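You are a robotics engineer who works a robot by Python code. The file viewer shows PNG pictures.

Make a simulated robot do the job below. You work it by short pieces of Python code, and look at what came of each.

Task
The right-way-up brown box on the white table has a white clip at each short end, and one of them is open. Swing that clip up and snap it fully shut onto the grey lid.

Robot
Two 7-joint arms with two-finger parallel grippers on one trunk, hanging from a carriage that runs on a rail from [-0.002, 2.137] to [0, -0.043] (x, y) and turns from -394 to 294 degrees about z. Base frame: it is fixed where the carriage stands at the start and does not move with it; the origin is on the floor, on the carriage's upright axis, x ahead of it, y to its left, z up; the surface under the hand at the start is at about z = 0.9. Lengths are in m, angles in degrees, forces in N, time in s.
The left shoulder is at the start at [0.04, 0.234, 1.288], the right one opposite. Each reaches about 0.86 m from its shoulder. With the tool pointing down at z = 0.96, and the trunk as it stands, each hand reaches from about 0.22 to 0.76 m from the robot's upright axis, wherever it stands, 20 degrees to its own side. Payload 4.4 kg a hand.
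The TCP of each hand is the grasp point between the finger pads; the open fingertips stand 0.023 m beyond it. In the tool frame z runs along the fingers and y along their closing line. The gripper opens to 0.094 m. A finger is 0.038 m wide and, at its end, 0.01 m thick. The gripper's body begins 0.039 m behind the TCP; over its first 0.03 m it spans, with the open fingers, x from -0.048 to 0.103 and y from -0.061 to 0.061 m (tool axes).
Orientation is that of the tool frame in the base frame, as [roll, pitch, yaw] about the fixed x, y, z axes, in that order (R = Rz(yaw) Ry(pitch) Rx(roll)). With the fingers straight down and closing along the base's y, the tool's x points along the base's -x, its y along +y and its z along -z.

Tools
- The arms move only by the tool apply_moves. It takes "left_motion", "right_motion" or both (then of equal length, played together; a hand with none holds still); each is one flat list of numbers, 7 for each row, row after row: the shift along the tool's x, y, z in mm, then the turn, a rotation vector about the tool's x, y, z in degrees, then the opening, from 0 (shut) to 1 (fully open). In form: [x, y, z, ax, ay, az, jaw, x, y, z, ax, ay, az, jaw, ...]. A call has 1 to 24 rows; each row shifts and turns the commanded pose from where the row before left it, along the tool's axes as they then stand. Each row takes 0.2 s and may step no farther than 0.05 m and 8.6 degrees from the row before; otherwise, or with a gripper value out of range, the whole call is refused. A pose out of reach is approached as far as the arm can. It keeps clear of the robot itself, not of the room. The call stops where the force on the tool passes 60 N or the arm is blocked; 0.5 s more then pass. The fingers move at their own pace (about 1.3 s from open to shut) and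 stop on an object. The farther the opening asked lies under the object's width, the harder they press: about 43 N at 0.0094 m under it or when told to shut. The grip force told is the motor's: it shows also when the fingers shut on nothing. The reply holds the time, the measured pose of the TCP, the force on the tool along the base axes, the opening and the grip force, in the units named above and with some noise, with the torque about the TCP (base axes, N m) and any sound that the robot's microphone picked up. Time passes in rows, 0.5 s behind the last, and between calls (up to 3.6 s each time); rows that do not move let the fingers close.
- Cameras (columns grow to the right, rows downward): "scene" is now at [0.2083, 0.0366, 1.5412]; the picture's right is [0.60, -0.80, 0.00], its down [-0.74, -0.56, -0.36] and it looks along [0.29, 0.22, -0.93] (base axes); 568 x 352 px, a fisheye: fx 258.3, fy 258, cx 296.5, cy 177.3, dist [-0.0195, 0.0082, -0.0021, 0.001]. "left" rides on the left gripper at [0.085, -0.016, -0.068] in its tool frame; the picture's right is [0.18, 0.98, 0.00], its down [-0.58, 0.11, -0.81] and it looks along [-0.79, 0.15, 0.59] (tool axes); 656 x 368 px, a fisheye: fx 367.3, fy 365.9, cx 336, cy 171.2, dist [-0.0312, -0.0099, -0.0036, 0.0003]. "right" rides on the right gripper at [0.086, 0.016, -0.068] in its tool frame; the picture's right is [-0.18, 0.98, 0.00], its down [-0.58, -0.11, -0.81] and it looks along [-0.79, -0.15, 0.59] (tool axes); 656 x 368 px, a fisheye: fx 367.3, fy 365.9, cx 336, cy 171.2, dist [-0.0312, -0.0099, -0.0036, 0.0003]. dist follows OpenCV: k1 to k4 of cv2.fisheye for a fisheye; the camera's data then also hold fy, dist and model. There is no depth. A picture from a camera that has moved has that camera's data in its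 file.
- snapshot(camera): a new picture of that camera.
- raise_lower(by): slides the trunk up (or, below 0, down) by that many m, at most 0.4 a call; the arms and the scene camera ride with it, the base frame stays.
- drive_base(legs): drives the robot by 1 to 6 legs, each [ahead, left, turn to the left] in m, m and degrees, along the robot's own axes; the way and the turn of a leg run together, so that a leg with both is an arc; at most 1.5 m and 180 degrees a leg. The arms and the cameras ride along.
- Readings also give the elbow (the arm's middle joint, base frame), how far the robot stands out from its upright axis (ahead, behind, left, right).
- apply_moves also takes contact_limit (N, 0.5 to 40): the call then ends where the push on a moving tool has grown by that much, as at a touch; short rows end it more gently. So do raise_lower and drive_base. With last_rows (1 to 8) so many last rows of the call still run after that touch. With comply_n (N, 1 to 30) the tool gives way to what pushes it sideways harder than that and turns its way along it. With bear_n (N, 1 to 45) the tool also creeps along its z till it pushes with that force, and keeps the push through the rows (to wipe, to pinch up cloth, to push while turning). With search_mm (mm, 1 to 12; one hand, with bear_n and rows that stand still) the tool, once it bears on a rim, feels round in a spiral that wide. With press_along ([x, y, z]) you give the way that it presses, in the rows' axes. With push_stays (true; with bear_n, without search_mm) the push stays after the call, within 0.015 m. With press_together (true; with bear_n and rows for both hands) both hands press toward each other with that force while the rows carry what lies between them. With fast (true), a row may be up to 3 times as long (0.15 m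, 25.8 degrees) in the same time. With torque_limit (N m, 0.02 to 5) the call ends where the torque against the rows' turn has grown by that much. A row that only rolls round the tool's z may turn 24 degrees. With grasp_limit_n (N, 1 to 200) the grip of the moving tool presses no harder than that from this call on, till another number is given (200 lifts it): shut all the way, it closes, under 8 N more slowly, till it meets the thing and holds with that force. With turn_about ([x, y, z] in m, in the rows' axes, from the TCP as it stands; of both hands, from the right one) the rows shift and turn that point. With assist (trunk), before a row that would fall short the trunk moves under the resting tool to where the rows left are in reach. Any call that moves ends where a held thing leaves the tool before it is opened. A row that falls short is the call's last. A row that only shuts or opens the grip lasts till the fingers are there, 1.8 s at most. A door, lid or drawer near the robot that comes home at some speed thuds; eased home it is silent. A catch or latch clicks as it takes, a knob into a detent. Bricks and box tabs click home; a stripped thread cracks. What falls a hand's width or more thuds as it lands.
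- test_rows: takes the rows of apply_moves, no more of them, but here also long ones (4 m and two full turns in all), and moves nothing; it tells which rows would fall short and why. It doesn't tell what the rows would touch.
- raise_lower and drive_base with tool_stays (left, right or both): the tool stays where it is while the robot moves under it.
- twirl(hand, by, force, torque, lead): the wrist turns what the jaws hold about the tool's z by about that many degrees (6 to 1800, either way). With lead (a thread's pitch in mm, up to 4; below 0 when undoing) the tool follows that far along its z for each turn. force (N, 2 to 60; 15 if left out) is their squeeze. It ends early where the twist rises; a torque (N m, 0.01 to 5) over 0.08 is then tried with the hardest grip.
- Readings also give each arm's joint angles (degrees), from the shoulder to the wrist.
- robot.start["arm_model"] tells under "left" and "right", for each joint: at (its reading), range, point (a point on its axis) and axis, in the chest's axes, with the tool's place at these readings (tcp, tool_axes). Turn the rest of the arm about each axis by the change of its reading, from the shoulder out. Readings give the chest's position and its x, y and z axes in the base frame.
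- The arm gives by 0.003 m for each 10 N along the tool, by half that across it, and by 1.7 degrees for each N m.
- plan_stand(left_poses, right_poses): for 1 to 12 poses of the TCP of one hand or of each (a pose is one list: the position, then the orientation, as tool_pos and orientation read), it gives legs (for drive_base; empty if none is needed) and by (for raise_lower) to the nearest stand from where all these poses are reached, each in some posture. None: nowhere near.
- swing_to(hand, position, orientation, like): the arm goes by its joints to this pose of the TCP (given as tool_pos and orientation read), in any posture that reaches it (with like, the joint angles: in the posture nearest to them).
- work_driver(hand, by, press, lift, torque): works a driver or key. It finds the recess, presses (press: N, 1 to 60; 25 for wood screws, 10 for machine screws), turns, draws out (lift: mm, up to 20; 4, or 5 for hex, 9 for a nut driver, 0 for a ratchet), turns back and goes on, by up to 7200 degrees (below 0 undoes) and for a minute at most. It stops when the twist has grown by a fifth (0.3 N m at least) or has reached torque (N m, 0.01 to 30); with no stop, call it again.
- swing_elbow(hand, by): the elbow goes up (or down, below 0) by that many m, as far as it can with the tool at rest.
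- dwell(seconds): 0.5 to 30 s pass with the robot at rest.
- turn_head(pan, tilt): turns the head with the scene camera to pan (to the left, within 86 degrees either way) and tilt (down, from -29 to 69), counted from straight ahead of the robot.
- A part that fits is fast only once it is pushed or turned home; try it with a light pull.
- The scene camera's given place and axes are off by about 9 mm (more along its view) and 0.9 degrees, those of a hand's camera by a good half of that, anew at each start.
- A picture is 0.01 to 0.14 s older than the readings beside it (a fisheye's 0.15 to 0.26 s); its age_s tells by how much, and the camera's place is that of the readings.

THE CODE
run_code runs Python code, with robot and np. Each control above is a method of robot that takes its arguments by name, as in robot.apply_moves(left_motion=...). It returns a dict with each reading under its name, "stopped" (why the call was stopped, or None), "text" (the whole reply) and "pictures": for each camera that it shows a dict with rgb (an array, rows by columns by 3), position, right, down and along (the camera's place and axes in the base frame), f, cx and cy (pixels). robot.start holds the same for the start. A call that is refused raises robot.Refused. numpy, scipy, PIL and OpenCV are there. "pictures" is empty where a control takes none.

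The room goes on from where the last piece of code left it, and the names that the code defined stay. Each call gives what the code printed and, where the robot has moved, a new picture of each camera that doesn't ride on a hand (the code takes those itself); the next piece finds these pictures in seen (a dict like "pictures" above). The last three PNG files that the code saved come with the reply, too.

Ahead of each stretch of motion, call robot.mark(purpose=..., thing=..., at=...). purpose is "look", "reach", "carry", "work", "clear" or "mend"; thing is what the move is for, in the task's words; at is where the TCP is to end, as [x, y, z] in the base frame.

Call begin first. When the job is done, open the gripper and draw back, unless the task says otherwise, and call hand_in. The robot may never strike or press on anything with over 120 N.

Request:
begin()

```text
The code runs in /workdir/runs/start0.
time_s: 0.0
left_tool_pos: [0.5135, 0.3373, 1.244]
left_orientation: [180.0, 0.0, 180.0]
left_wrist_force: [0.0, 0.1, 0.6]
left_ft_torque: [-0.04, 0.01, 0.04]
left_finger_gap: 0.0941
left_grasp_force: 0.1
left_joint angles: [81.4, 53.9, -58.3, 100.1, 89.2, -115.2, 44.6]
left_elbow: [0.28, 0.519, 1.2667]
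right_tool_pos: [0.612, -0.1086, 1.2466]
right_orientation: [-179.9, 0.0, 180.0]
right_wrist_force: [0.4, -0.4, -0.3]
right_ft_torque: [-0.03, 0.01, 0.01]
right_finger_gap: 0.094
right_grasp_force: 0.0
right_joint angles: [87.9, 19.1, -65.2, 74.0, -99.1, 112.5, -127.4]
right_elbow: [0.4015, -0.3313, 1.287]
trunk travel left (down, up): [-0.425, 0.345]
robot x, y, heading: [-0.0021, -0.0046, -0.1]
stands out: [0.666, 0.094, 0.603, 0.413]
chest position: [0.0004, 0.0002, 1.287]
chest axes: [[1.0, 0.0, 0.0], [0.0, 1.0, 0.0], [0.0, 0.0, 1.0]]
head pan, tilt: [37.1, 68.8]
at 0 s; pictures: scene
```

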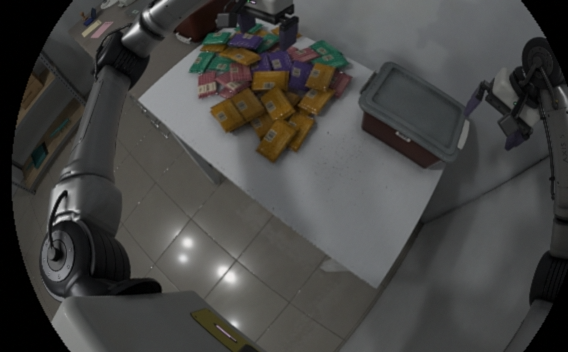

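```python
from PIL import Image
import cv2, json
print(robot.start.keys())
pics={}
for c in ["scene","left","right"]:
    r=robot.snapshot(camera=c)
    p=r["pictures"][c]; pics[c]=p
    print(c,{k:v for k,v in p.items() if k!='rgb'})
    im=Image.fromarray(p['rgb']); im.resize((im.width*2,im.height*2),Image.LANCZOS).save(f"{c}0.png")
print(robot.start["arm_model"])
```

```text
dict_keys(['stopped', 'text', 'time_s', 'left_tool_pos', 'left_orientation', 'left_wrist_force', 'left_ft_torque', 'left_finger_gap', 'left_grasp_force', 'left_joint angles', 'left_elbow', 'right_tool_pos', 'right_orientation', 'right_wrist_force', 'right_ft_torque', 'right_finger_gap', 'right_grasp_force', 'right_joint angles', 'right_elbow', 'trunk travel left (down, up)', 'robot x, y, heading', 'stands out', 'chest position', 'chest axes', 'head pan, tilt', 'pictures', 'arm_model'])
scene {'position': array([0.2083, 0.0366, 1.5412]), 'right': array([ 0.6031, -0.7977,  0.    ]), 'down': array([-0.7435, -0.5621, -0.3624]), 'along': array([ 0.289 ,  0.2185, -0.932 ]), 'f': 258.3, 'cx': 296.5, 'cy': 177.3, 'fy': 258.0, 'dist': array([-0.0195,  0.0082, -0.0021,  0.001 ]), 'model': 'fisheye', 'age_s': 0.234}
left {'position': array([0.4283, 0.3205, 1.313 ]), 'right': array([-0.1843,  0.9829,  0.0015]), 'down': array([0.5812, 0.1078, 0.8066]), 'along': array([ 0.7926,  0.1495, -0.5912]), 'f': 367.3, 'cx': 336.0, 'cy': 171.2, 'fy': 365.9, 'dist': array([-0.0312, -0.0099, -0.0036,  0.0003]), 'model': 'fisheye', 'age_s': 0.177}
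right {'position': array([ 0.5273, -0.0925,  1.3141]), 'right': array([ 1.847e-01,  9.828e-01, -7.000e-04]), 'down': array([ 0.5806, -0.1086,  0.8069]), 'along': array([ 0.793 , -0.1494, -0.5907]), 'f': 367.3, 'cx': 336.0, 'cy': 171.2, 'fy': 365.9, 'dist': array([-0.0312, -0.0099, -0.0036,  0.0003]), 'model': 'fisheye', 'age_s': 0.232}
{'left': {'at': [81.42, 53.88, -58.35, 100.1, 89.15, -115.17, 44.64], 'range': [[-66.0, 170.0], [-23.0, 147.0], [-147.0, 147.0], [2.0, 144.0], [-164.0, 164.0], [-115.0, 115.0], [-172.0, 172.0]], 'point': [[0.04, 0.1614, 0.0], [0.04, 0.2343, 0.0], [0.1055, 0.3251, -0.0099], [0.282, 0.5212, -0.0199], [0.3712, 0.4771, 0.024], [0.5138, 0.3364, 0.1181], [0.5138, 0.3364, 0.0631]], 'axis': [[0.0, -1.0, 0.0], [0.1492, 0.0, 0.9888], [-0.5828, -0.8078, 0.0879], [0.2922, -0.3093, -0.905], [-0.6443, 0.6357, -0.4253], [-0.7024, -0.7118, 0.0002], [0.0002, 0.0001, 1.0]], 'slides': [False, False, False, False, False, False, False], 'tcp': [0.5138, 0.3364, -0.0439], 'tool_axes': [[-1.0, -0.0003, 0.0002], [-0.0003, 1.0, -0.0001], [-0.0002, -0.0001, -1.0]]}, 'right': {'at': [87.9, 19.13, -65.2, 73.99, -99.12, 112.51, -127.35], 'range': [[-66.0, 170.0], [-23.0, 147.0], [-147.0, 147.0], [2.0, 144.0], [-164.0, 164.0], [-115.0, 115.0], [-172.0, 172.0]], 'point': [[0.04, -0.1614, 0.0], [0.04, -0.2344, 0.0], [0.1461, -0.2712, -0.0039], [0.4034, -0.3302, -0.0002], [0.4875, -0.271, 0.0351], [0.6116, -0.1085, 0.1199], [0.6116, -0.1086, 0.0649]], 'axis': [[0.0, -1.0, 0.0], [-0.0367, 0.0, -0.9993], [0.9442, -0.3276, -0.0347], [-0.1041, -0.3964, 0.9122], [0.5608, 0.734, 0.3829], [-0.7945, 0.6073, -0.0005], [0.0005, -0.0002, -1.0]], 'slides': [False, False, False, False, False, False, False], 'tcp': [0.6117, -0.1086, -0.0421], 'tool_axes': [[-1.0, 0.0007, -0.0005], [0.0007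, 1.0, -0.0002], [0.0005, -0.0002, -1.0]]}}
at 0 s; pictures: scene0.png, left0.png, right0.png
```

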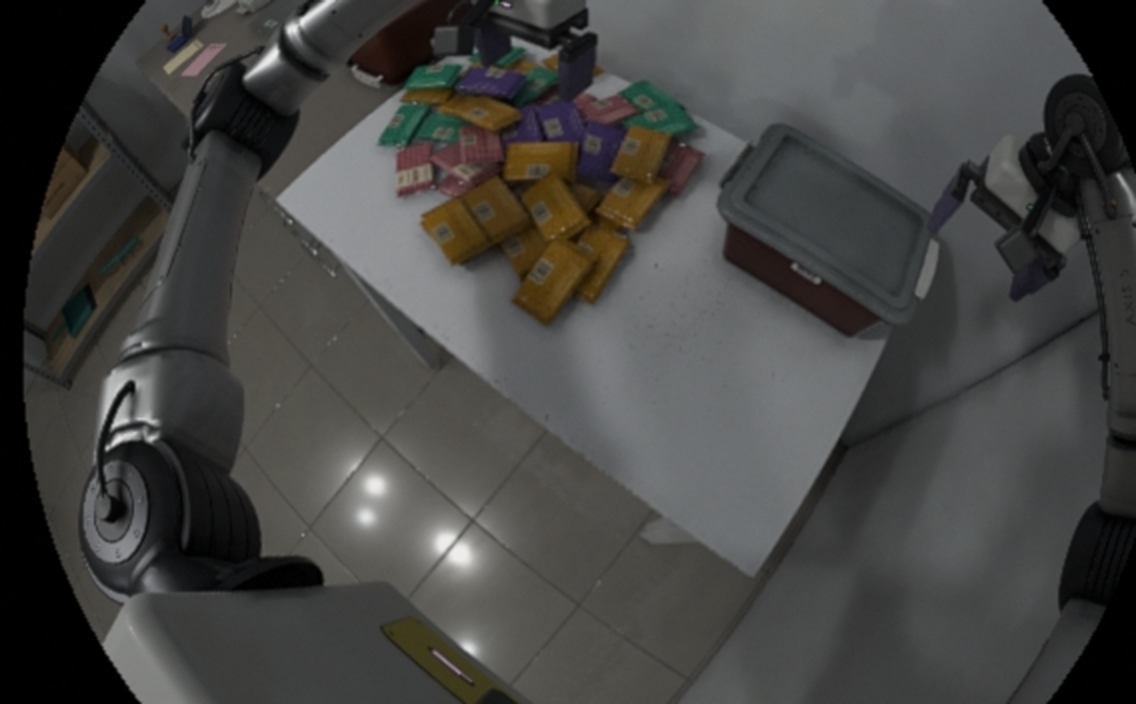

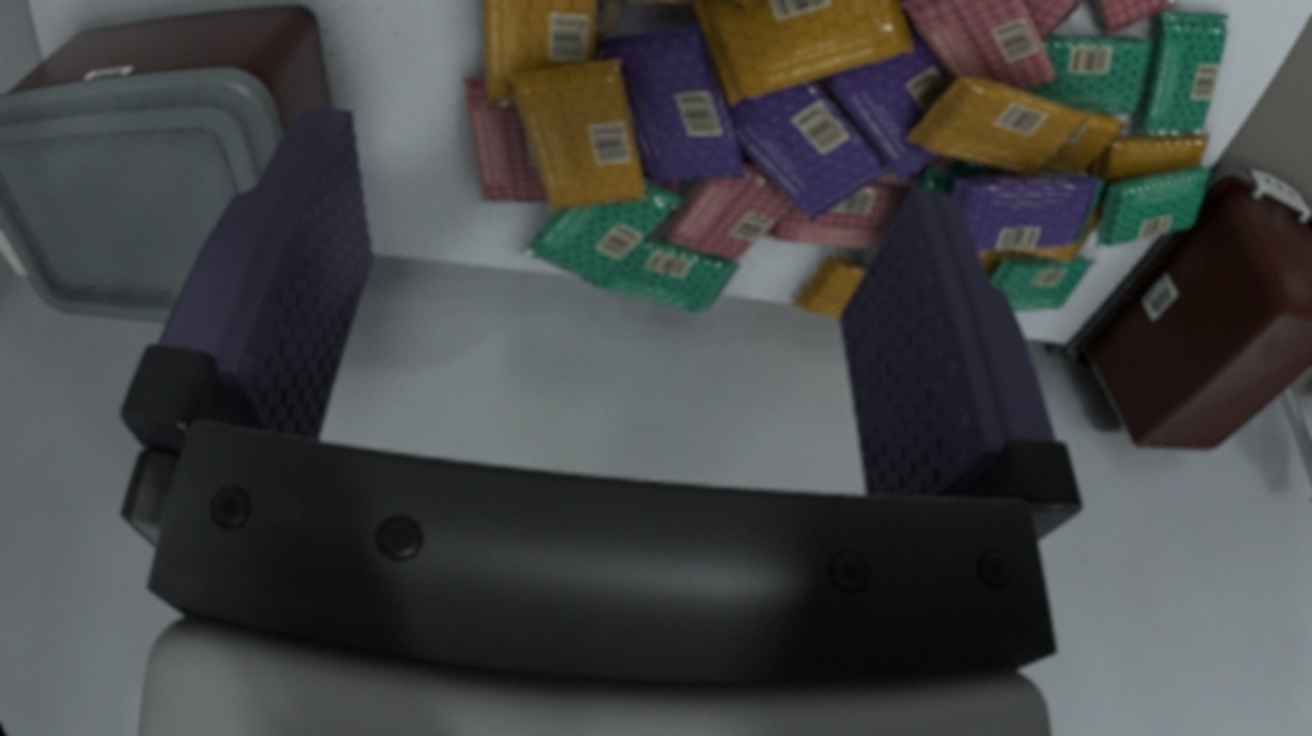

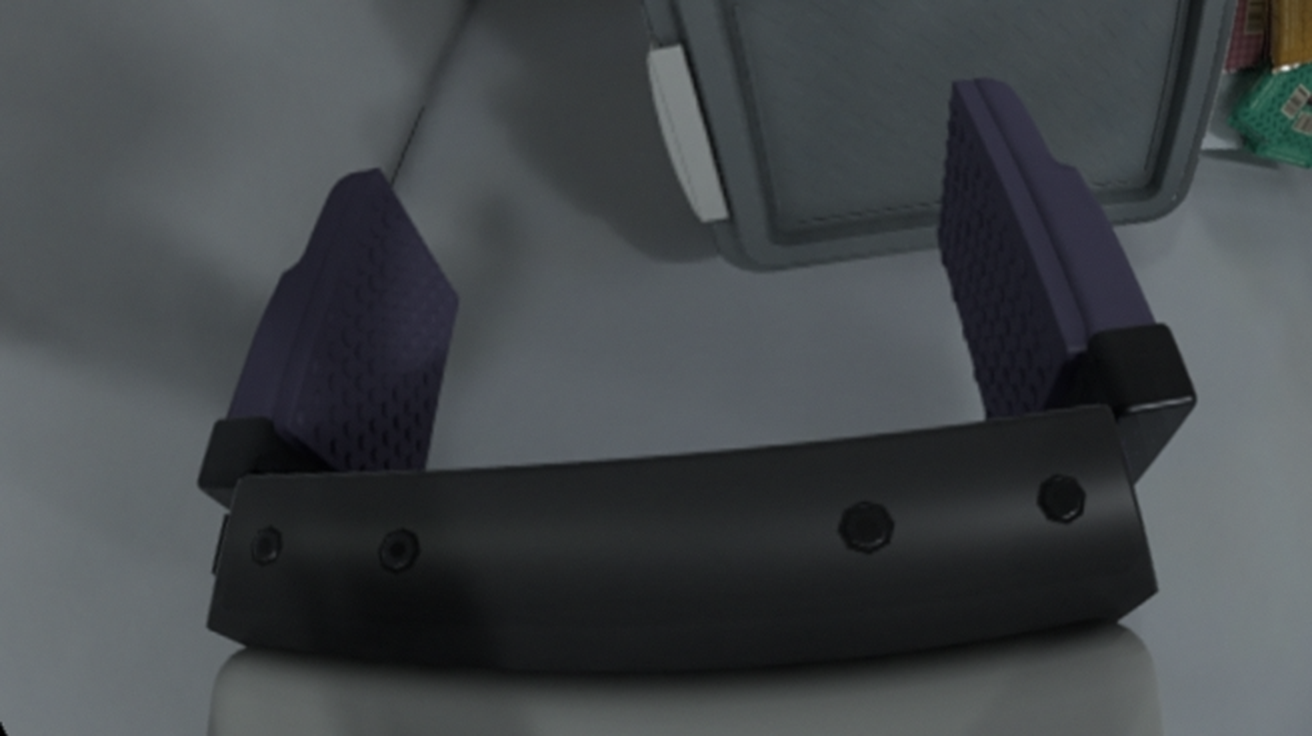

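```python
def crop(p,box,s,name,gamma=0.7):
    a=p['rgb'].astype(float)/255
    a=(a**gamma*255).astype(np.uint8)
    im=Image.fromarray(a).crop(box)
    im=im.resize((im.width*s,im.height*s),Image.BICUBIC); im.save(name); return im
def avg(c,n=6):
    ps=[robot.snapshot(camera=c)["pictures"][c] for i in range(n)]
    p=dict(ps[-1]); p['rgb']=np.mean([q['rgb'].astype(float) for q in ps],0).round().astype(np.uint8); return p
S0=avg('scene');L0=avg('left');R0=avg('right')
crop(S0,(345,50,485,180),8,'a.png')
crop(L0,(0,0,200,180),6,'b.png')
crop(R0,(290,0,656,160),4,'c.png')
```

```text
at 0 s; pictures: a.png, b.png, c.png
```

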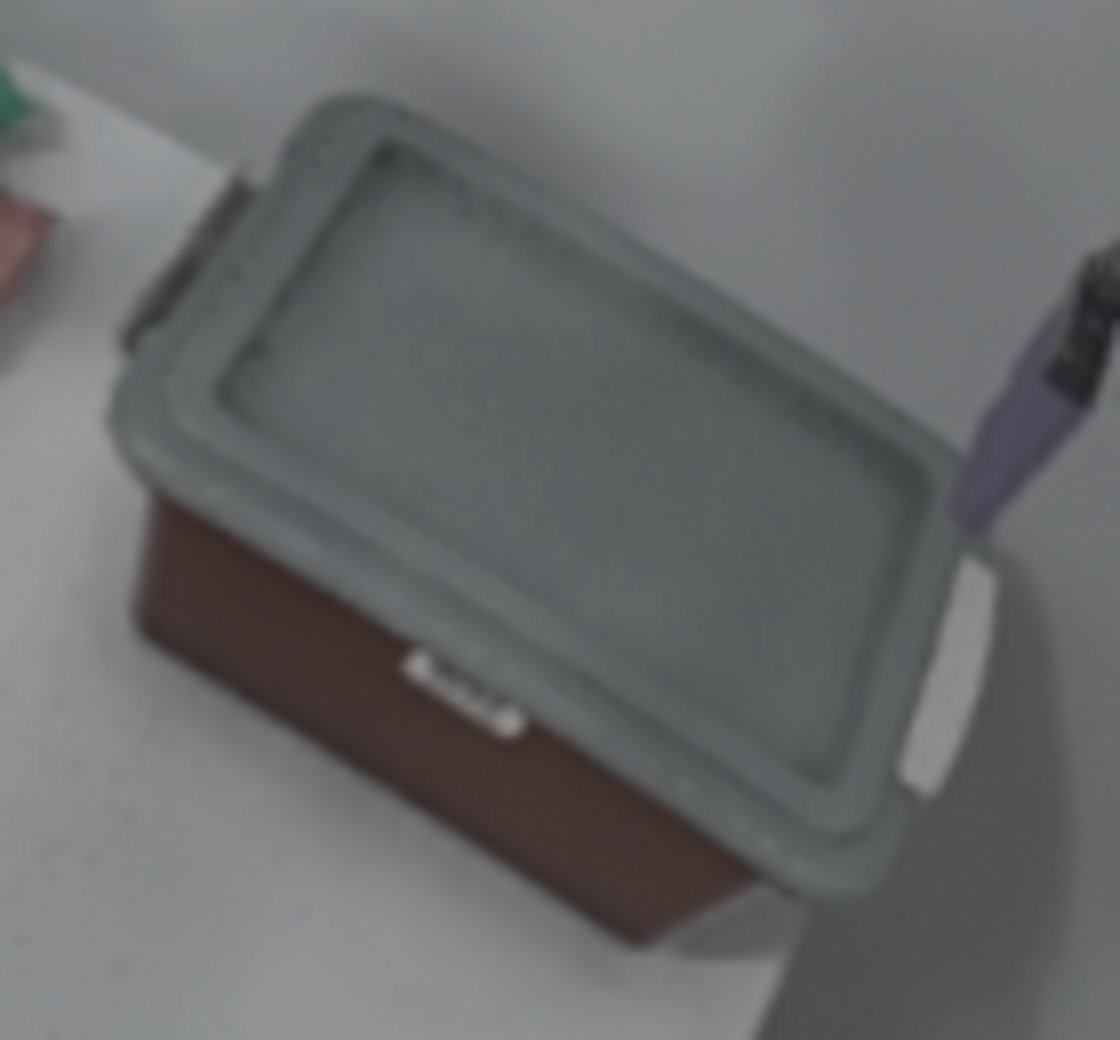

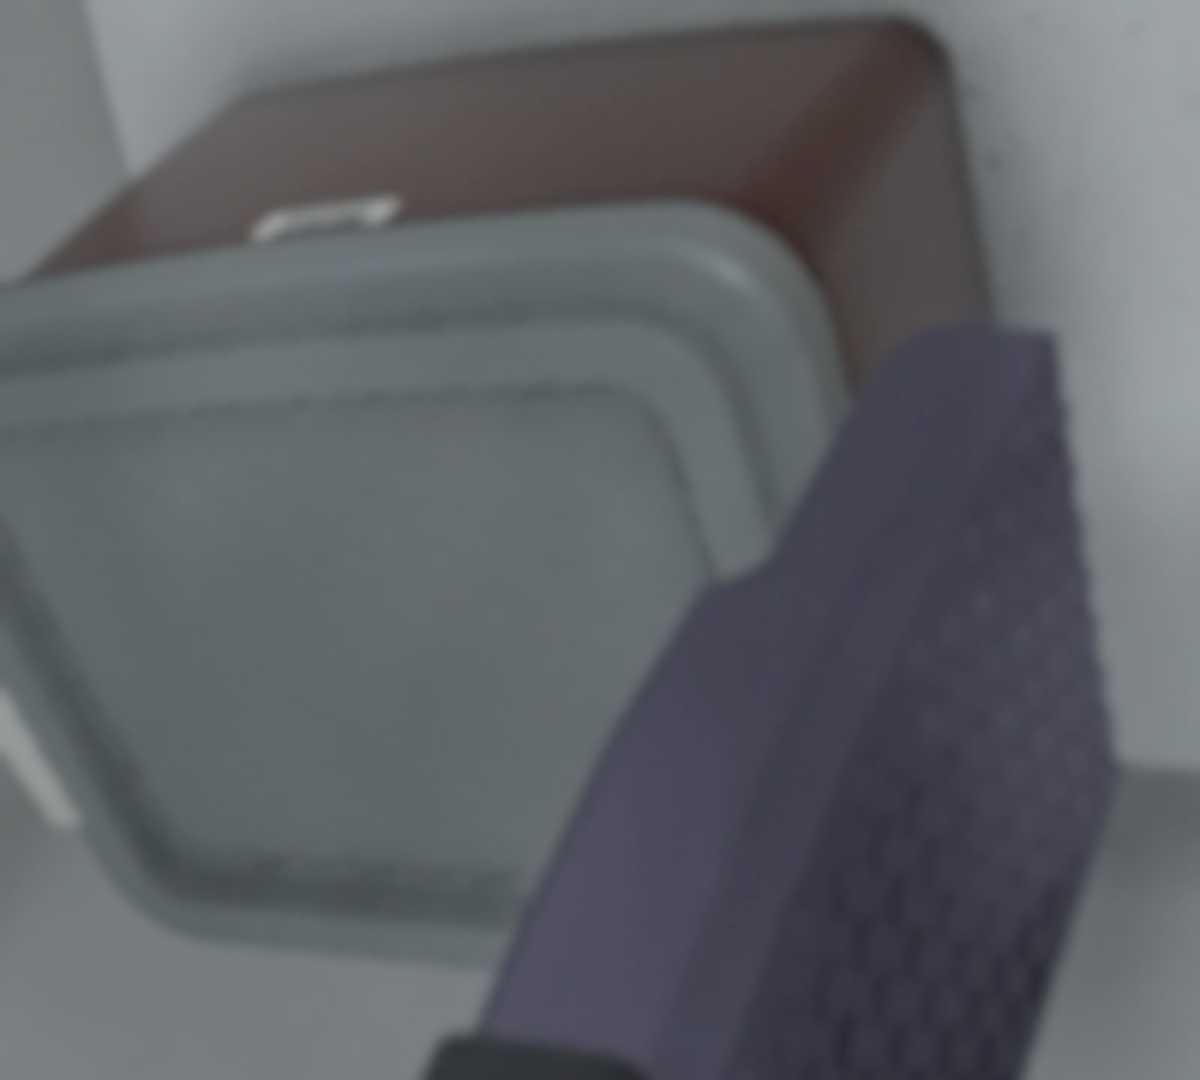

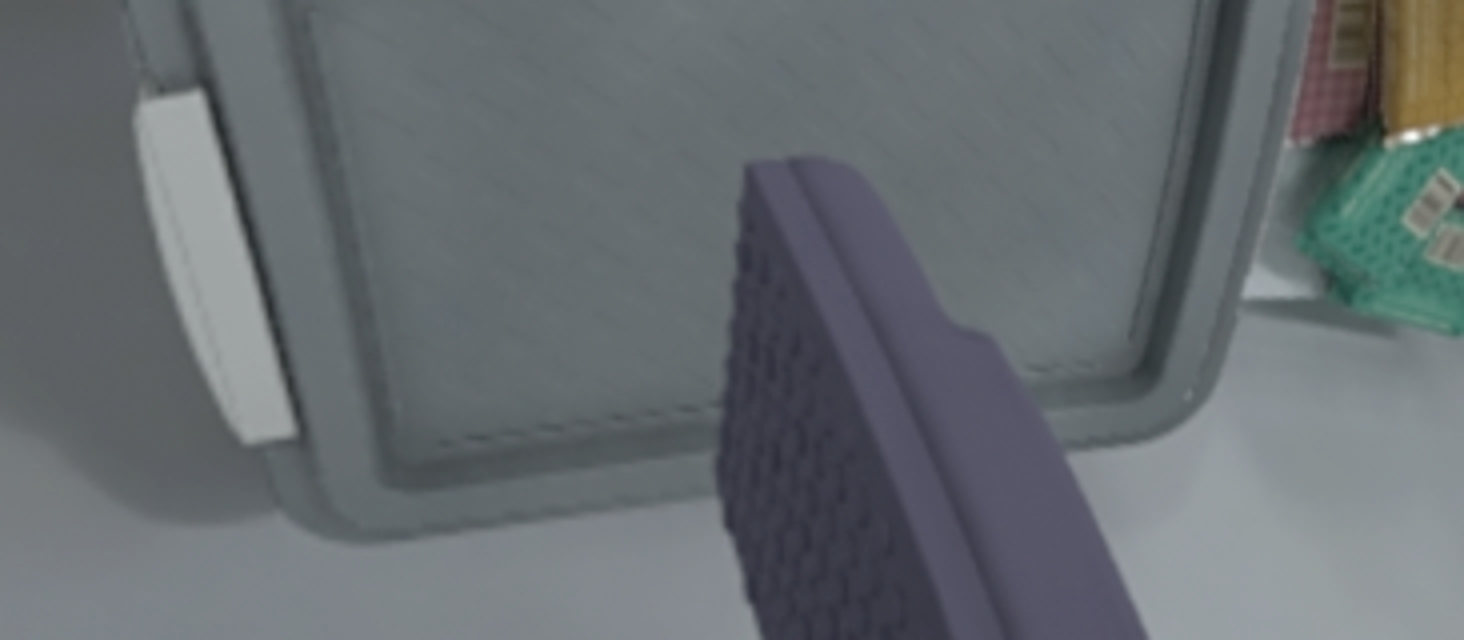

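```python
def ray(p,u,v):
    K=np.array([[p['f'],0,p['cx']],[0,p['fy'],p['cy']],[0,0,1.]])
    xd=(u-p['cx'])/p['f']; yd=(v-p['cy'])/p['fy']
    td=np.hypot(xd,yd); k=p['dist']; t=td
    for i in range(20):
        f=t*(1+k[0]*t**2+k[1]*t**4+k[2]*t**6+k[3]*t**8)-td
        df=1+3*k[0]*t**2+5*k[1]*t**4+7*k[2]*t**6+9*k[3]*t**8
        t-=f/df
    s=np.sin(t)/max(td,1e-9)
    d=p['right']*xd*s+p['down']*yd*s+p['along']*np.cos(t)
    return np.array(p['position']),d/np.linalg.norm(d)
def proj(p,X):
    X=np.atleast_2d(X)-p['position']
    x=X@p['right'];y=X@p['down'];z=X@p['along']
    r=np.hypot(x,y); t=np.arctan2(r,z);k=p['dist']
    td=t*(1+k[0]*t**2+k[1]*t**4+k[2]*t**6+k[3]*t**8)
    return np.stack([p['cx']+p['f']*td*x/np.maximum(r,1e-9),p['cy']+p['fy']*td*y/np.maximum(r,1e-9)],1)
def onz(p,u,v,z):
    o,d=ray(p,u,v); return o+d*(z-o[2])/d[2]
def tri(obs):
    A=np.zeros((3,3));b=np.zeros(3);rs=[]
    for p,u,v in obs:
        o,d=ray(p,u,v);M=np.eye(3)-np.outer(d,d);A+=M;b+=M@o;rs.append((o,d))
    X=np.linalg.solve(A,b)
    return X.round(4),[round(np.linalg.norm(np.cross(X-o,d))*1000,1) for o,d in rs]
s=lambda x,y:(S0,345+x/8-.5,50+y/8-.5)
l=lambda x,y:(L0,x/6-.5,y/6-.5)
r_=lambda x,y:(R0,290+x/4-.5,y/4-.5)
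print('clip near inner',tri([s(900,770),r_(203,90)]))
print('clip far inner',tri([s(965,555),r_(297,437),l(78,822)]))
print('recess far right',tri([s(930,478),r_(385,490),l(165,890)]))
print('recess far left',tri([s(385,142),r_(1165,395)]))
print('recess near left',tri([s(212,395),l(635,385)]))
print('label',tri([s(405,668),l(398,205)]),tri([s(515,738),l(255,235)]))
print('bottom near left',tri([s(140,630),l(925,25)]))
print('bottom near right',tri([s(645,945),l(245,98)]))
for pt in [(137,99),(377,288),(446,165),(365,65)]:
    print(pt,onz(S0,*pt,0.9))
```

```text
clip near inner (array([ 0.6822, -0.1205,  1.0428]), [np.float64(2.5), np.float64(2.5)])
clip far inner (array([ 0.7887, -0.1149,  1.044 ]), [np.float64(2.7), np.float64(1.9), np.float64(1.3)])
recess far right (array([ 0.8142, -0.0934,  1.0429]), [np.float64(2.1), np.float64(1.2), np.float64(2.0)])
recess far left (array([0.7959, 0.137 , 1.0485]), [np.float64(0.8), np.float64(0.8)])
recess near left (array([0.64  , 0.13  , 1.0523]), [np.float64(1.6), np.float64(1.6)])
label (array([0.6404, 0.034 , 0.9899]), [np.float64(3.9), np.float64(3.9)]) (array([ 0.6427, -0.0096,  0.9914]), [np.float64(5.2), np.float64(5.2)])
bottom near left (array([0.6519, 0.1247, 0.9049]), [np.float64(3.5), np.float64(3.5)])
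bottom near right (array([ 0.6676, -0.1009,  0.8949]), [np.float64(1.4), np.float64(1.4)])
(137, 99) [0.29795048 0.85454378 0.9       ]
(377, 288) [ 0.29141427 -0.15274219  0.9       ]
(446, 165) [ 0.71902774 -0.15776094  0.9       ]
(365, 65) [0.90377757 0.25230862 0.9       ]
at 0 s; pictures: none, as the robot has not moved
```

```python
for pt in [(422,222),(400,258),(337,352)]:
    print(pt,onz(S0,*pt,0.0))
for pt in [(422,222),(545,158)]:
    print(ray(S0,*pt))
for pt in [(236,0),(196,92)]:
    print(ray(R0,*pt))
crop(L0,(520,60,656,240),6,'a.png')
crop(S0,(165,0,260,60),10,'b.png')
crop(S0,(350,60,395,105),20,'c.png',gamma=0.6)
for pt in [(352,78),(335,96),(336,45),(315,120),(298,150),(348,65)]:
    print(pt,onz(S0,*pt,0.92))
```

```text
(422, 222) [ 9.32468038e-01 -4.52238993e-01 -2.22044605e-16]
(400, 258) [ 0.64434148 -0.4410069   0.        ]
(337, 352) [-0.05115004 -0.45839277  0.        ]
(array([0.2083, 0.0366, 1.5412]), array([ 0.40875757, -0.27592579, -0.8699323 ]))
(array([0.2083, 0.0366, 1.5412]), array([ 0.70780616, -0.50068381, -0.49832335]))
(array([ 0.5273, -0.0925,  1.3141]), array([ 0.36798054, -0.33586014, -0.86705726]))
(array([ 0.5273, -0.0925,  1.3141]), array([ 0.52604742, -0.47711799, -0.70401174]))
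(352, 78) [0.79266269 0.24850208 0.92      ]
(335, 96) [0.68821272 0.25014497 0.92      ]
(336, 45) [0.90824722 0.3826573  0.92      ]
(315, 120) [0.57477634 0.24675526 0.92      ]
(298, 150) [0.46658431 0.22679346 0.92      ]
(348, 65) [0.83960471 0.29137602 0.92      ]
at 0 s; pictures: a.png, b.png, c.png
```

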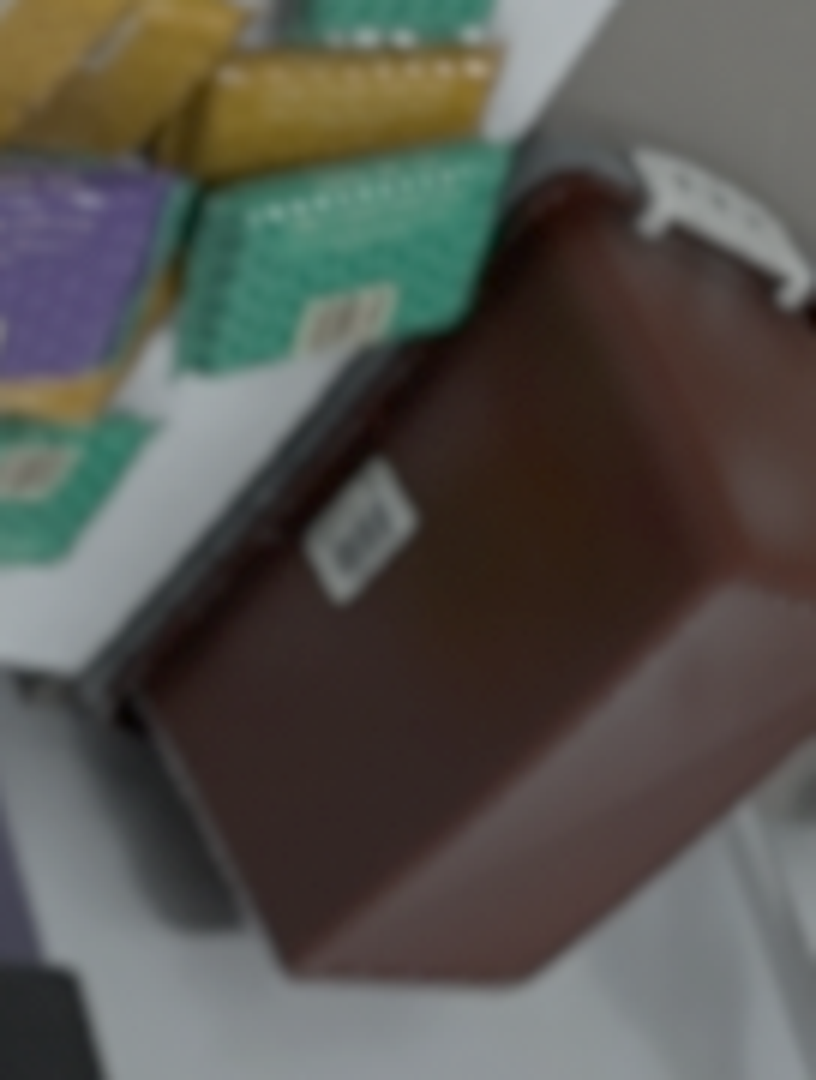

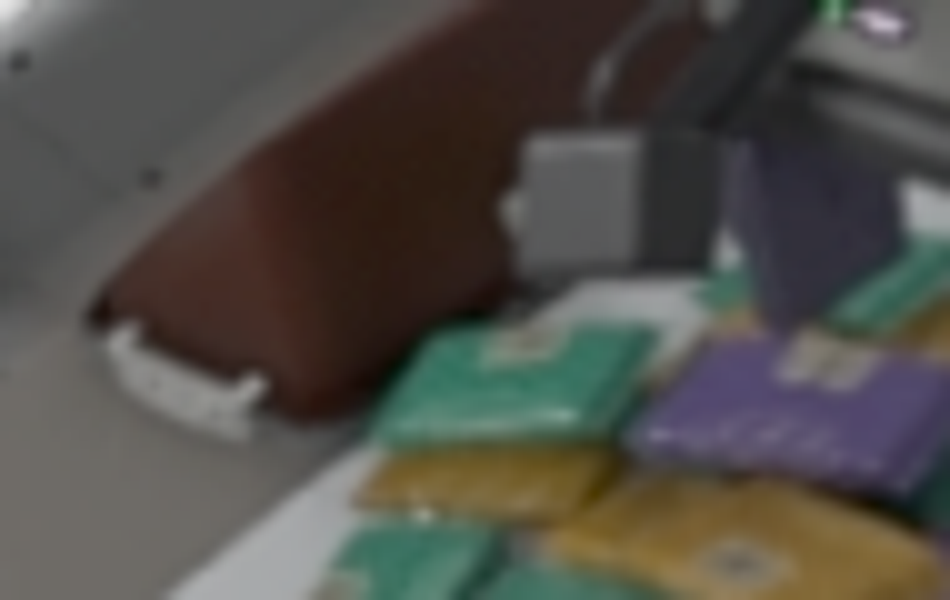

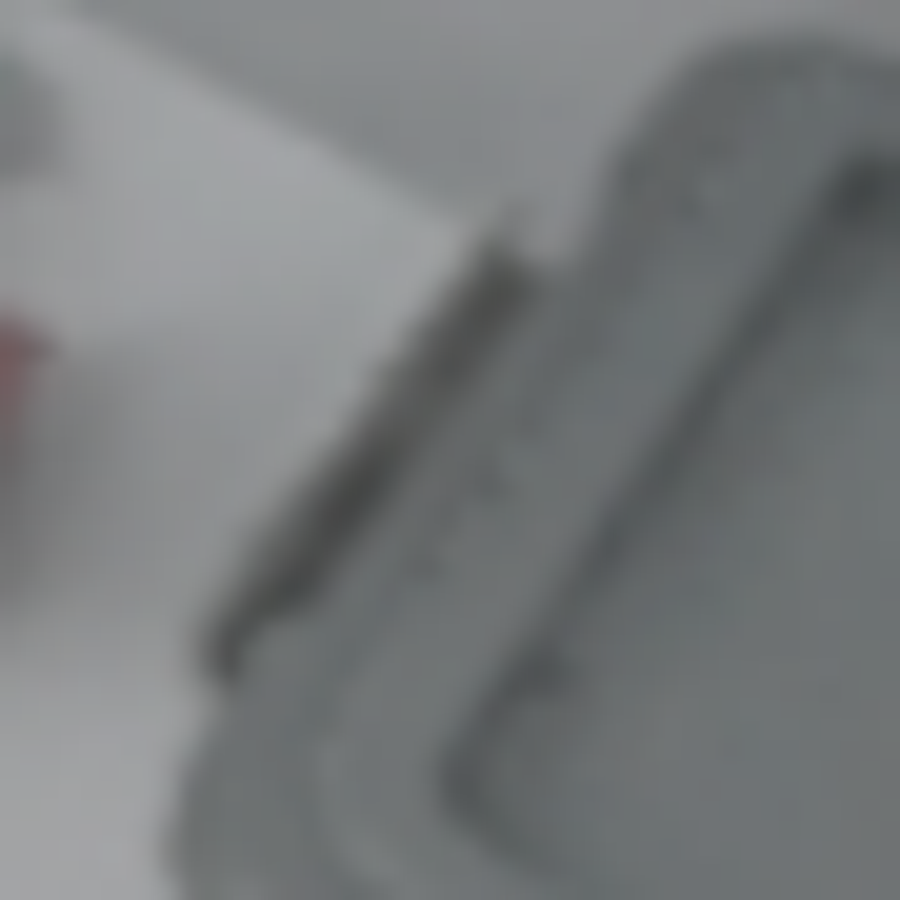

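```python
from scipy.spatial.transform import Rotation as Rot
def Rof(o): return Rot.from_euler('xyz',o,degrees=True)
Rdown=Rof([180,0,180])
def tilt(side,fwd,yaw=0):
    # side>0: fingers lean toward +y ; fwd>0 fingers lean toward +x (turn about the tool's y)
    return Rot.from_euler('z',yaw,degrees=True)*Rot.from_euler('x',side,degrees=True)*Rot.from_euler('y',-fwd,degrees=True)*Rdown
def rows_from(p,R,poses,jaws):
    out=[]
    for (q,Q),j in zip(poses,jaws):
        out+=list(R.inv().apply(np.array(q)-p)*1000)+list((R.inv()*Q).as_rotvec(degrees=True))+[float(j)]
        p,R=np.array(q),Q
    return [float(x) for x in out]
def line(p,R,q,Q,n,ease=True):
    rv=(R.inv()*Q).as_rotvec(); o=[]
    for i in range(1,n+1):
        t=i/n
        if ease: t=0.5*t+0.5*(0.5-0.5*np.cos(np.pi*t))
        o.append((np.array(p)+(np.array(q)-np.array(p))*t,R*Rot.from_rotvec(rv*t)))
    return o
def pose(r,h): return np.array(r[h+'_tool_pos']),Rof(r[h+'_orientation'])
st=robot.start
pL,RL=pose(st,'left');pR,RR=pose(st,'right')
QL=tilt(-50,10,3.5);QR=tilt(20,15,3.5)
print(QL.as_matrix().round(2),QR.as_matrix().round(2))
qL=np.array([0.69,0.265,1.075]);qR=np.array([0.708,0.04,1.095])
lp=line(pL,RL,qL,QL,10);rp=line(pR,RR,qR,QR,10)
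ext=[(np.array([0.705,0.21,1.005]),QL),(np.array([0.707,0.18,1.05]),QL)]
t=robot.test_rows(left_motion=rows_from(pL,RL,lp+ext,[0]*12),right_motion=rows_from(pR,RR,rp+[(qR-[0,0,0.035],QR)]*2,[0]*12))
print(t['text'])
```

```text
[[-0.97 -0.04  0.22]
 [-0.19  0.64 -0.74]
 [-0.11 -0.77 -0.63]] [[-0.97 -0.06  0.24]
 [ 0.03  0.94  0.35]
 [-0.24  0.34 -0.91]]
every row is in reach
at 0 s; pictures: scene
```

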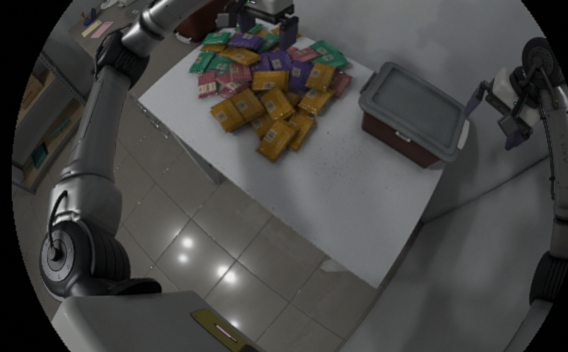

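```python
robot.mark(purpose="reach",thing="open white clip (left hand) and grey lid (right hand)",at=[float(x) for x in qL])
jw=[max(0,1-(i+1)/7) for i in range(10)]
r=robot.apply_moves(left_motion=rows_from(pL,RL,lp,jw),right_motion=rows_from(pR,RR,rp,jw))
print(r['text'])
L1=avg('left');R1=avg('right');S1=avg('scene')
crop(L1,(0,0,656,368),2,'a.png');crop(R1,(0,0,656,368),2,'b.png')
```

```text
time_s: 2.5
left_tool_pos: [0.6916, 0.2642, 1.0745]
left_orientation: [-129.6, 6.2, -168.8]
left_wrist_force: [0.5, 0.3, -0.1]
left_ft_torque: [0.02, 0.03, 0.01]
left_finger_gap: 0.0
left_grasp_force: 29.9
left_joint angles: [63.6, 36.0, -52.6, 58.0, 106.3, -71.1, 16.0]
left_elbow: [0.3324, 0.4347, 1.1633]
right_tool_pos: [0.7081, 0.0393, 1.0935]
right_orientation: [159.1, 14.1, 177.9]
right_wrist_force: [0.0, -0.7, 0.0]
right_ft_torque: [0.0, -0.01, -0.01]
right_finger_gap: 0.0003
right_grasp_force: 32.9
right_joint angles: [78.8, 1.6, -71.9, 46.8, -104.6, 70.5, -138.8]
right_elbow: [0.4104, -0.2148, 1.2239]
left joints allow a turn about the tool's z of: [190.0, -160.0]
right joints allow a turn about the tool's z of: [320.0, -30.0]
trunk travel left (down, up): [-0.425, 0.345]
robot x, y, heading: [-0.0021, -0.0046, -0.1]
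stands out: [0.745, 0.094, 0.514, 0.3]
chest position: [-0.0005, -0.0001, 1.2863]
chest axes: [[1.0, 0.0, 0.0], [0.0, 1.0, -0.0001], [0.0, 0.0001, 1.0]]
head pan, tilt: [37.1, 68.8]
at 2 s; pictures: scene, a.png, b.png
```

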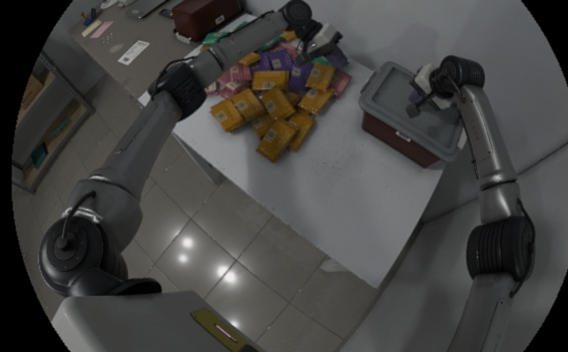

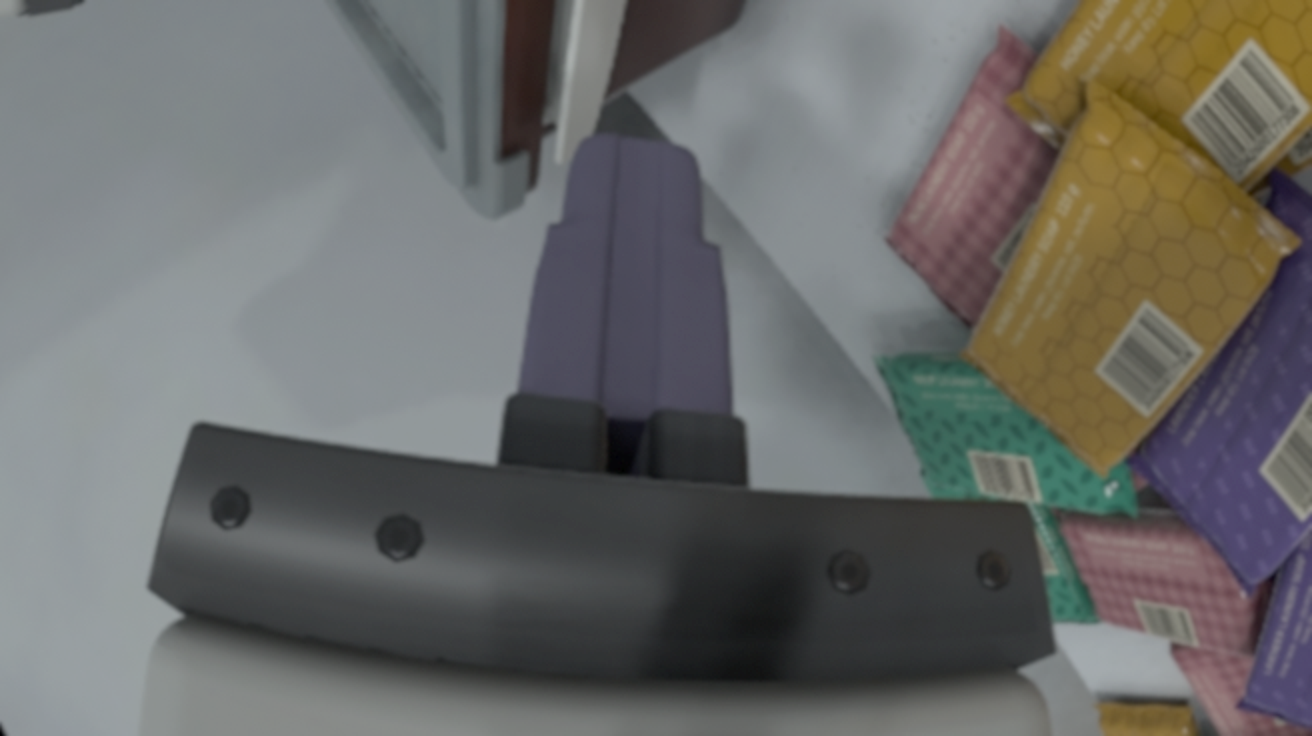

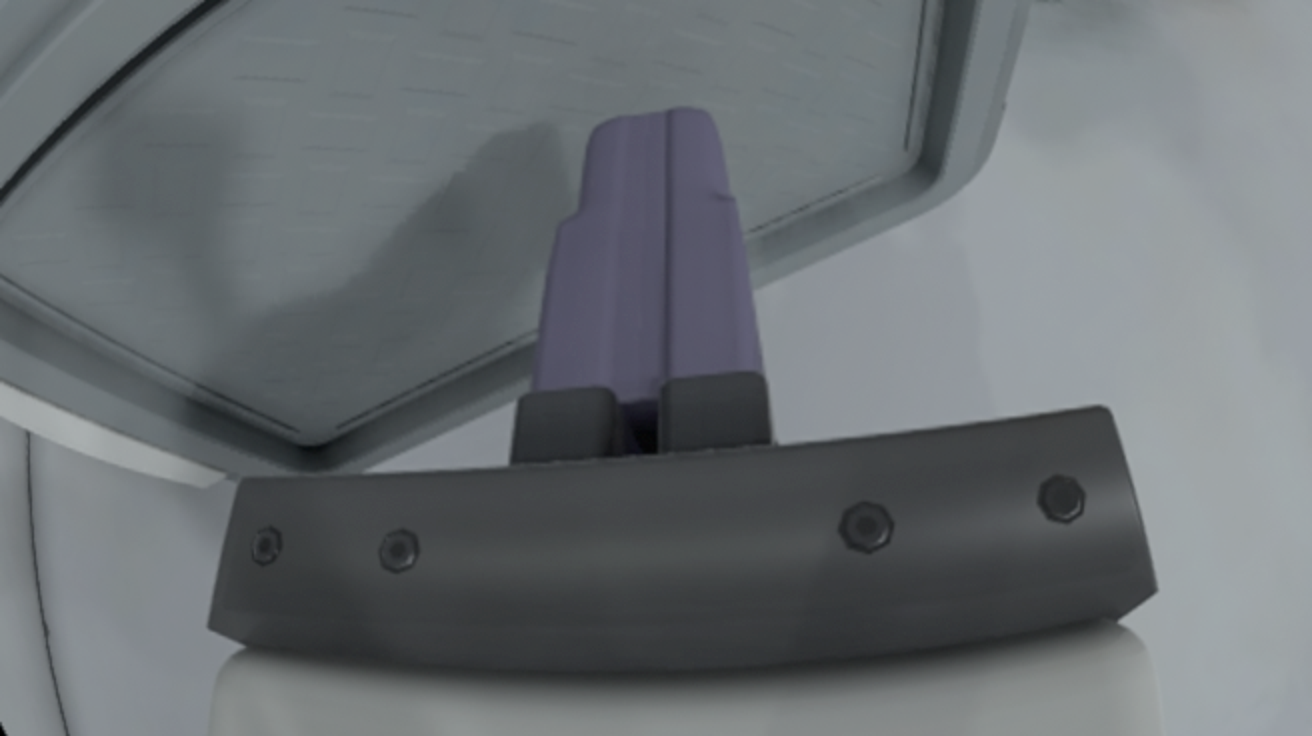

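```python
crop(L1,(200,0,380,120),8,'a.png',gamma=0.8)
crop(S1,(345,50,425,130),12,'b.png',gamma=0.7)
crop(R1,(420,0,560,120),8,'c.png',gamma=0.8)
print(L1['position'],R1['position'])
```

```text
[0.593  0.2893 1.1216] [0.6098 0.0335 1.14  ]
at 2 s; pictures: a.png, b.png, c.png
```

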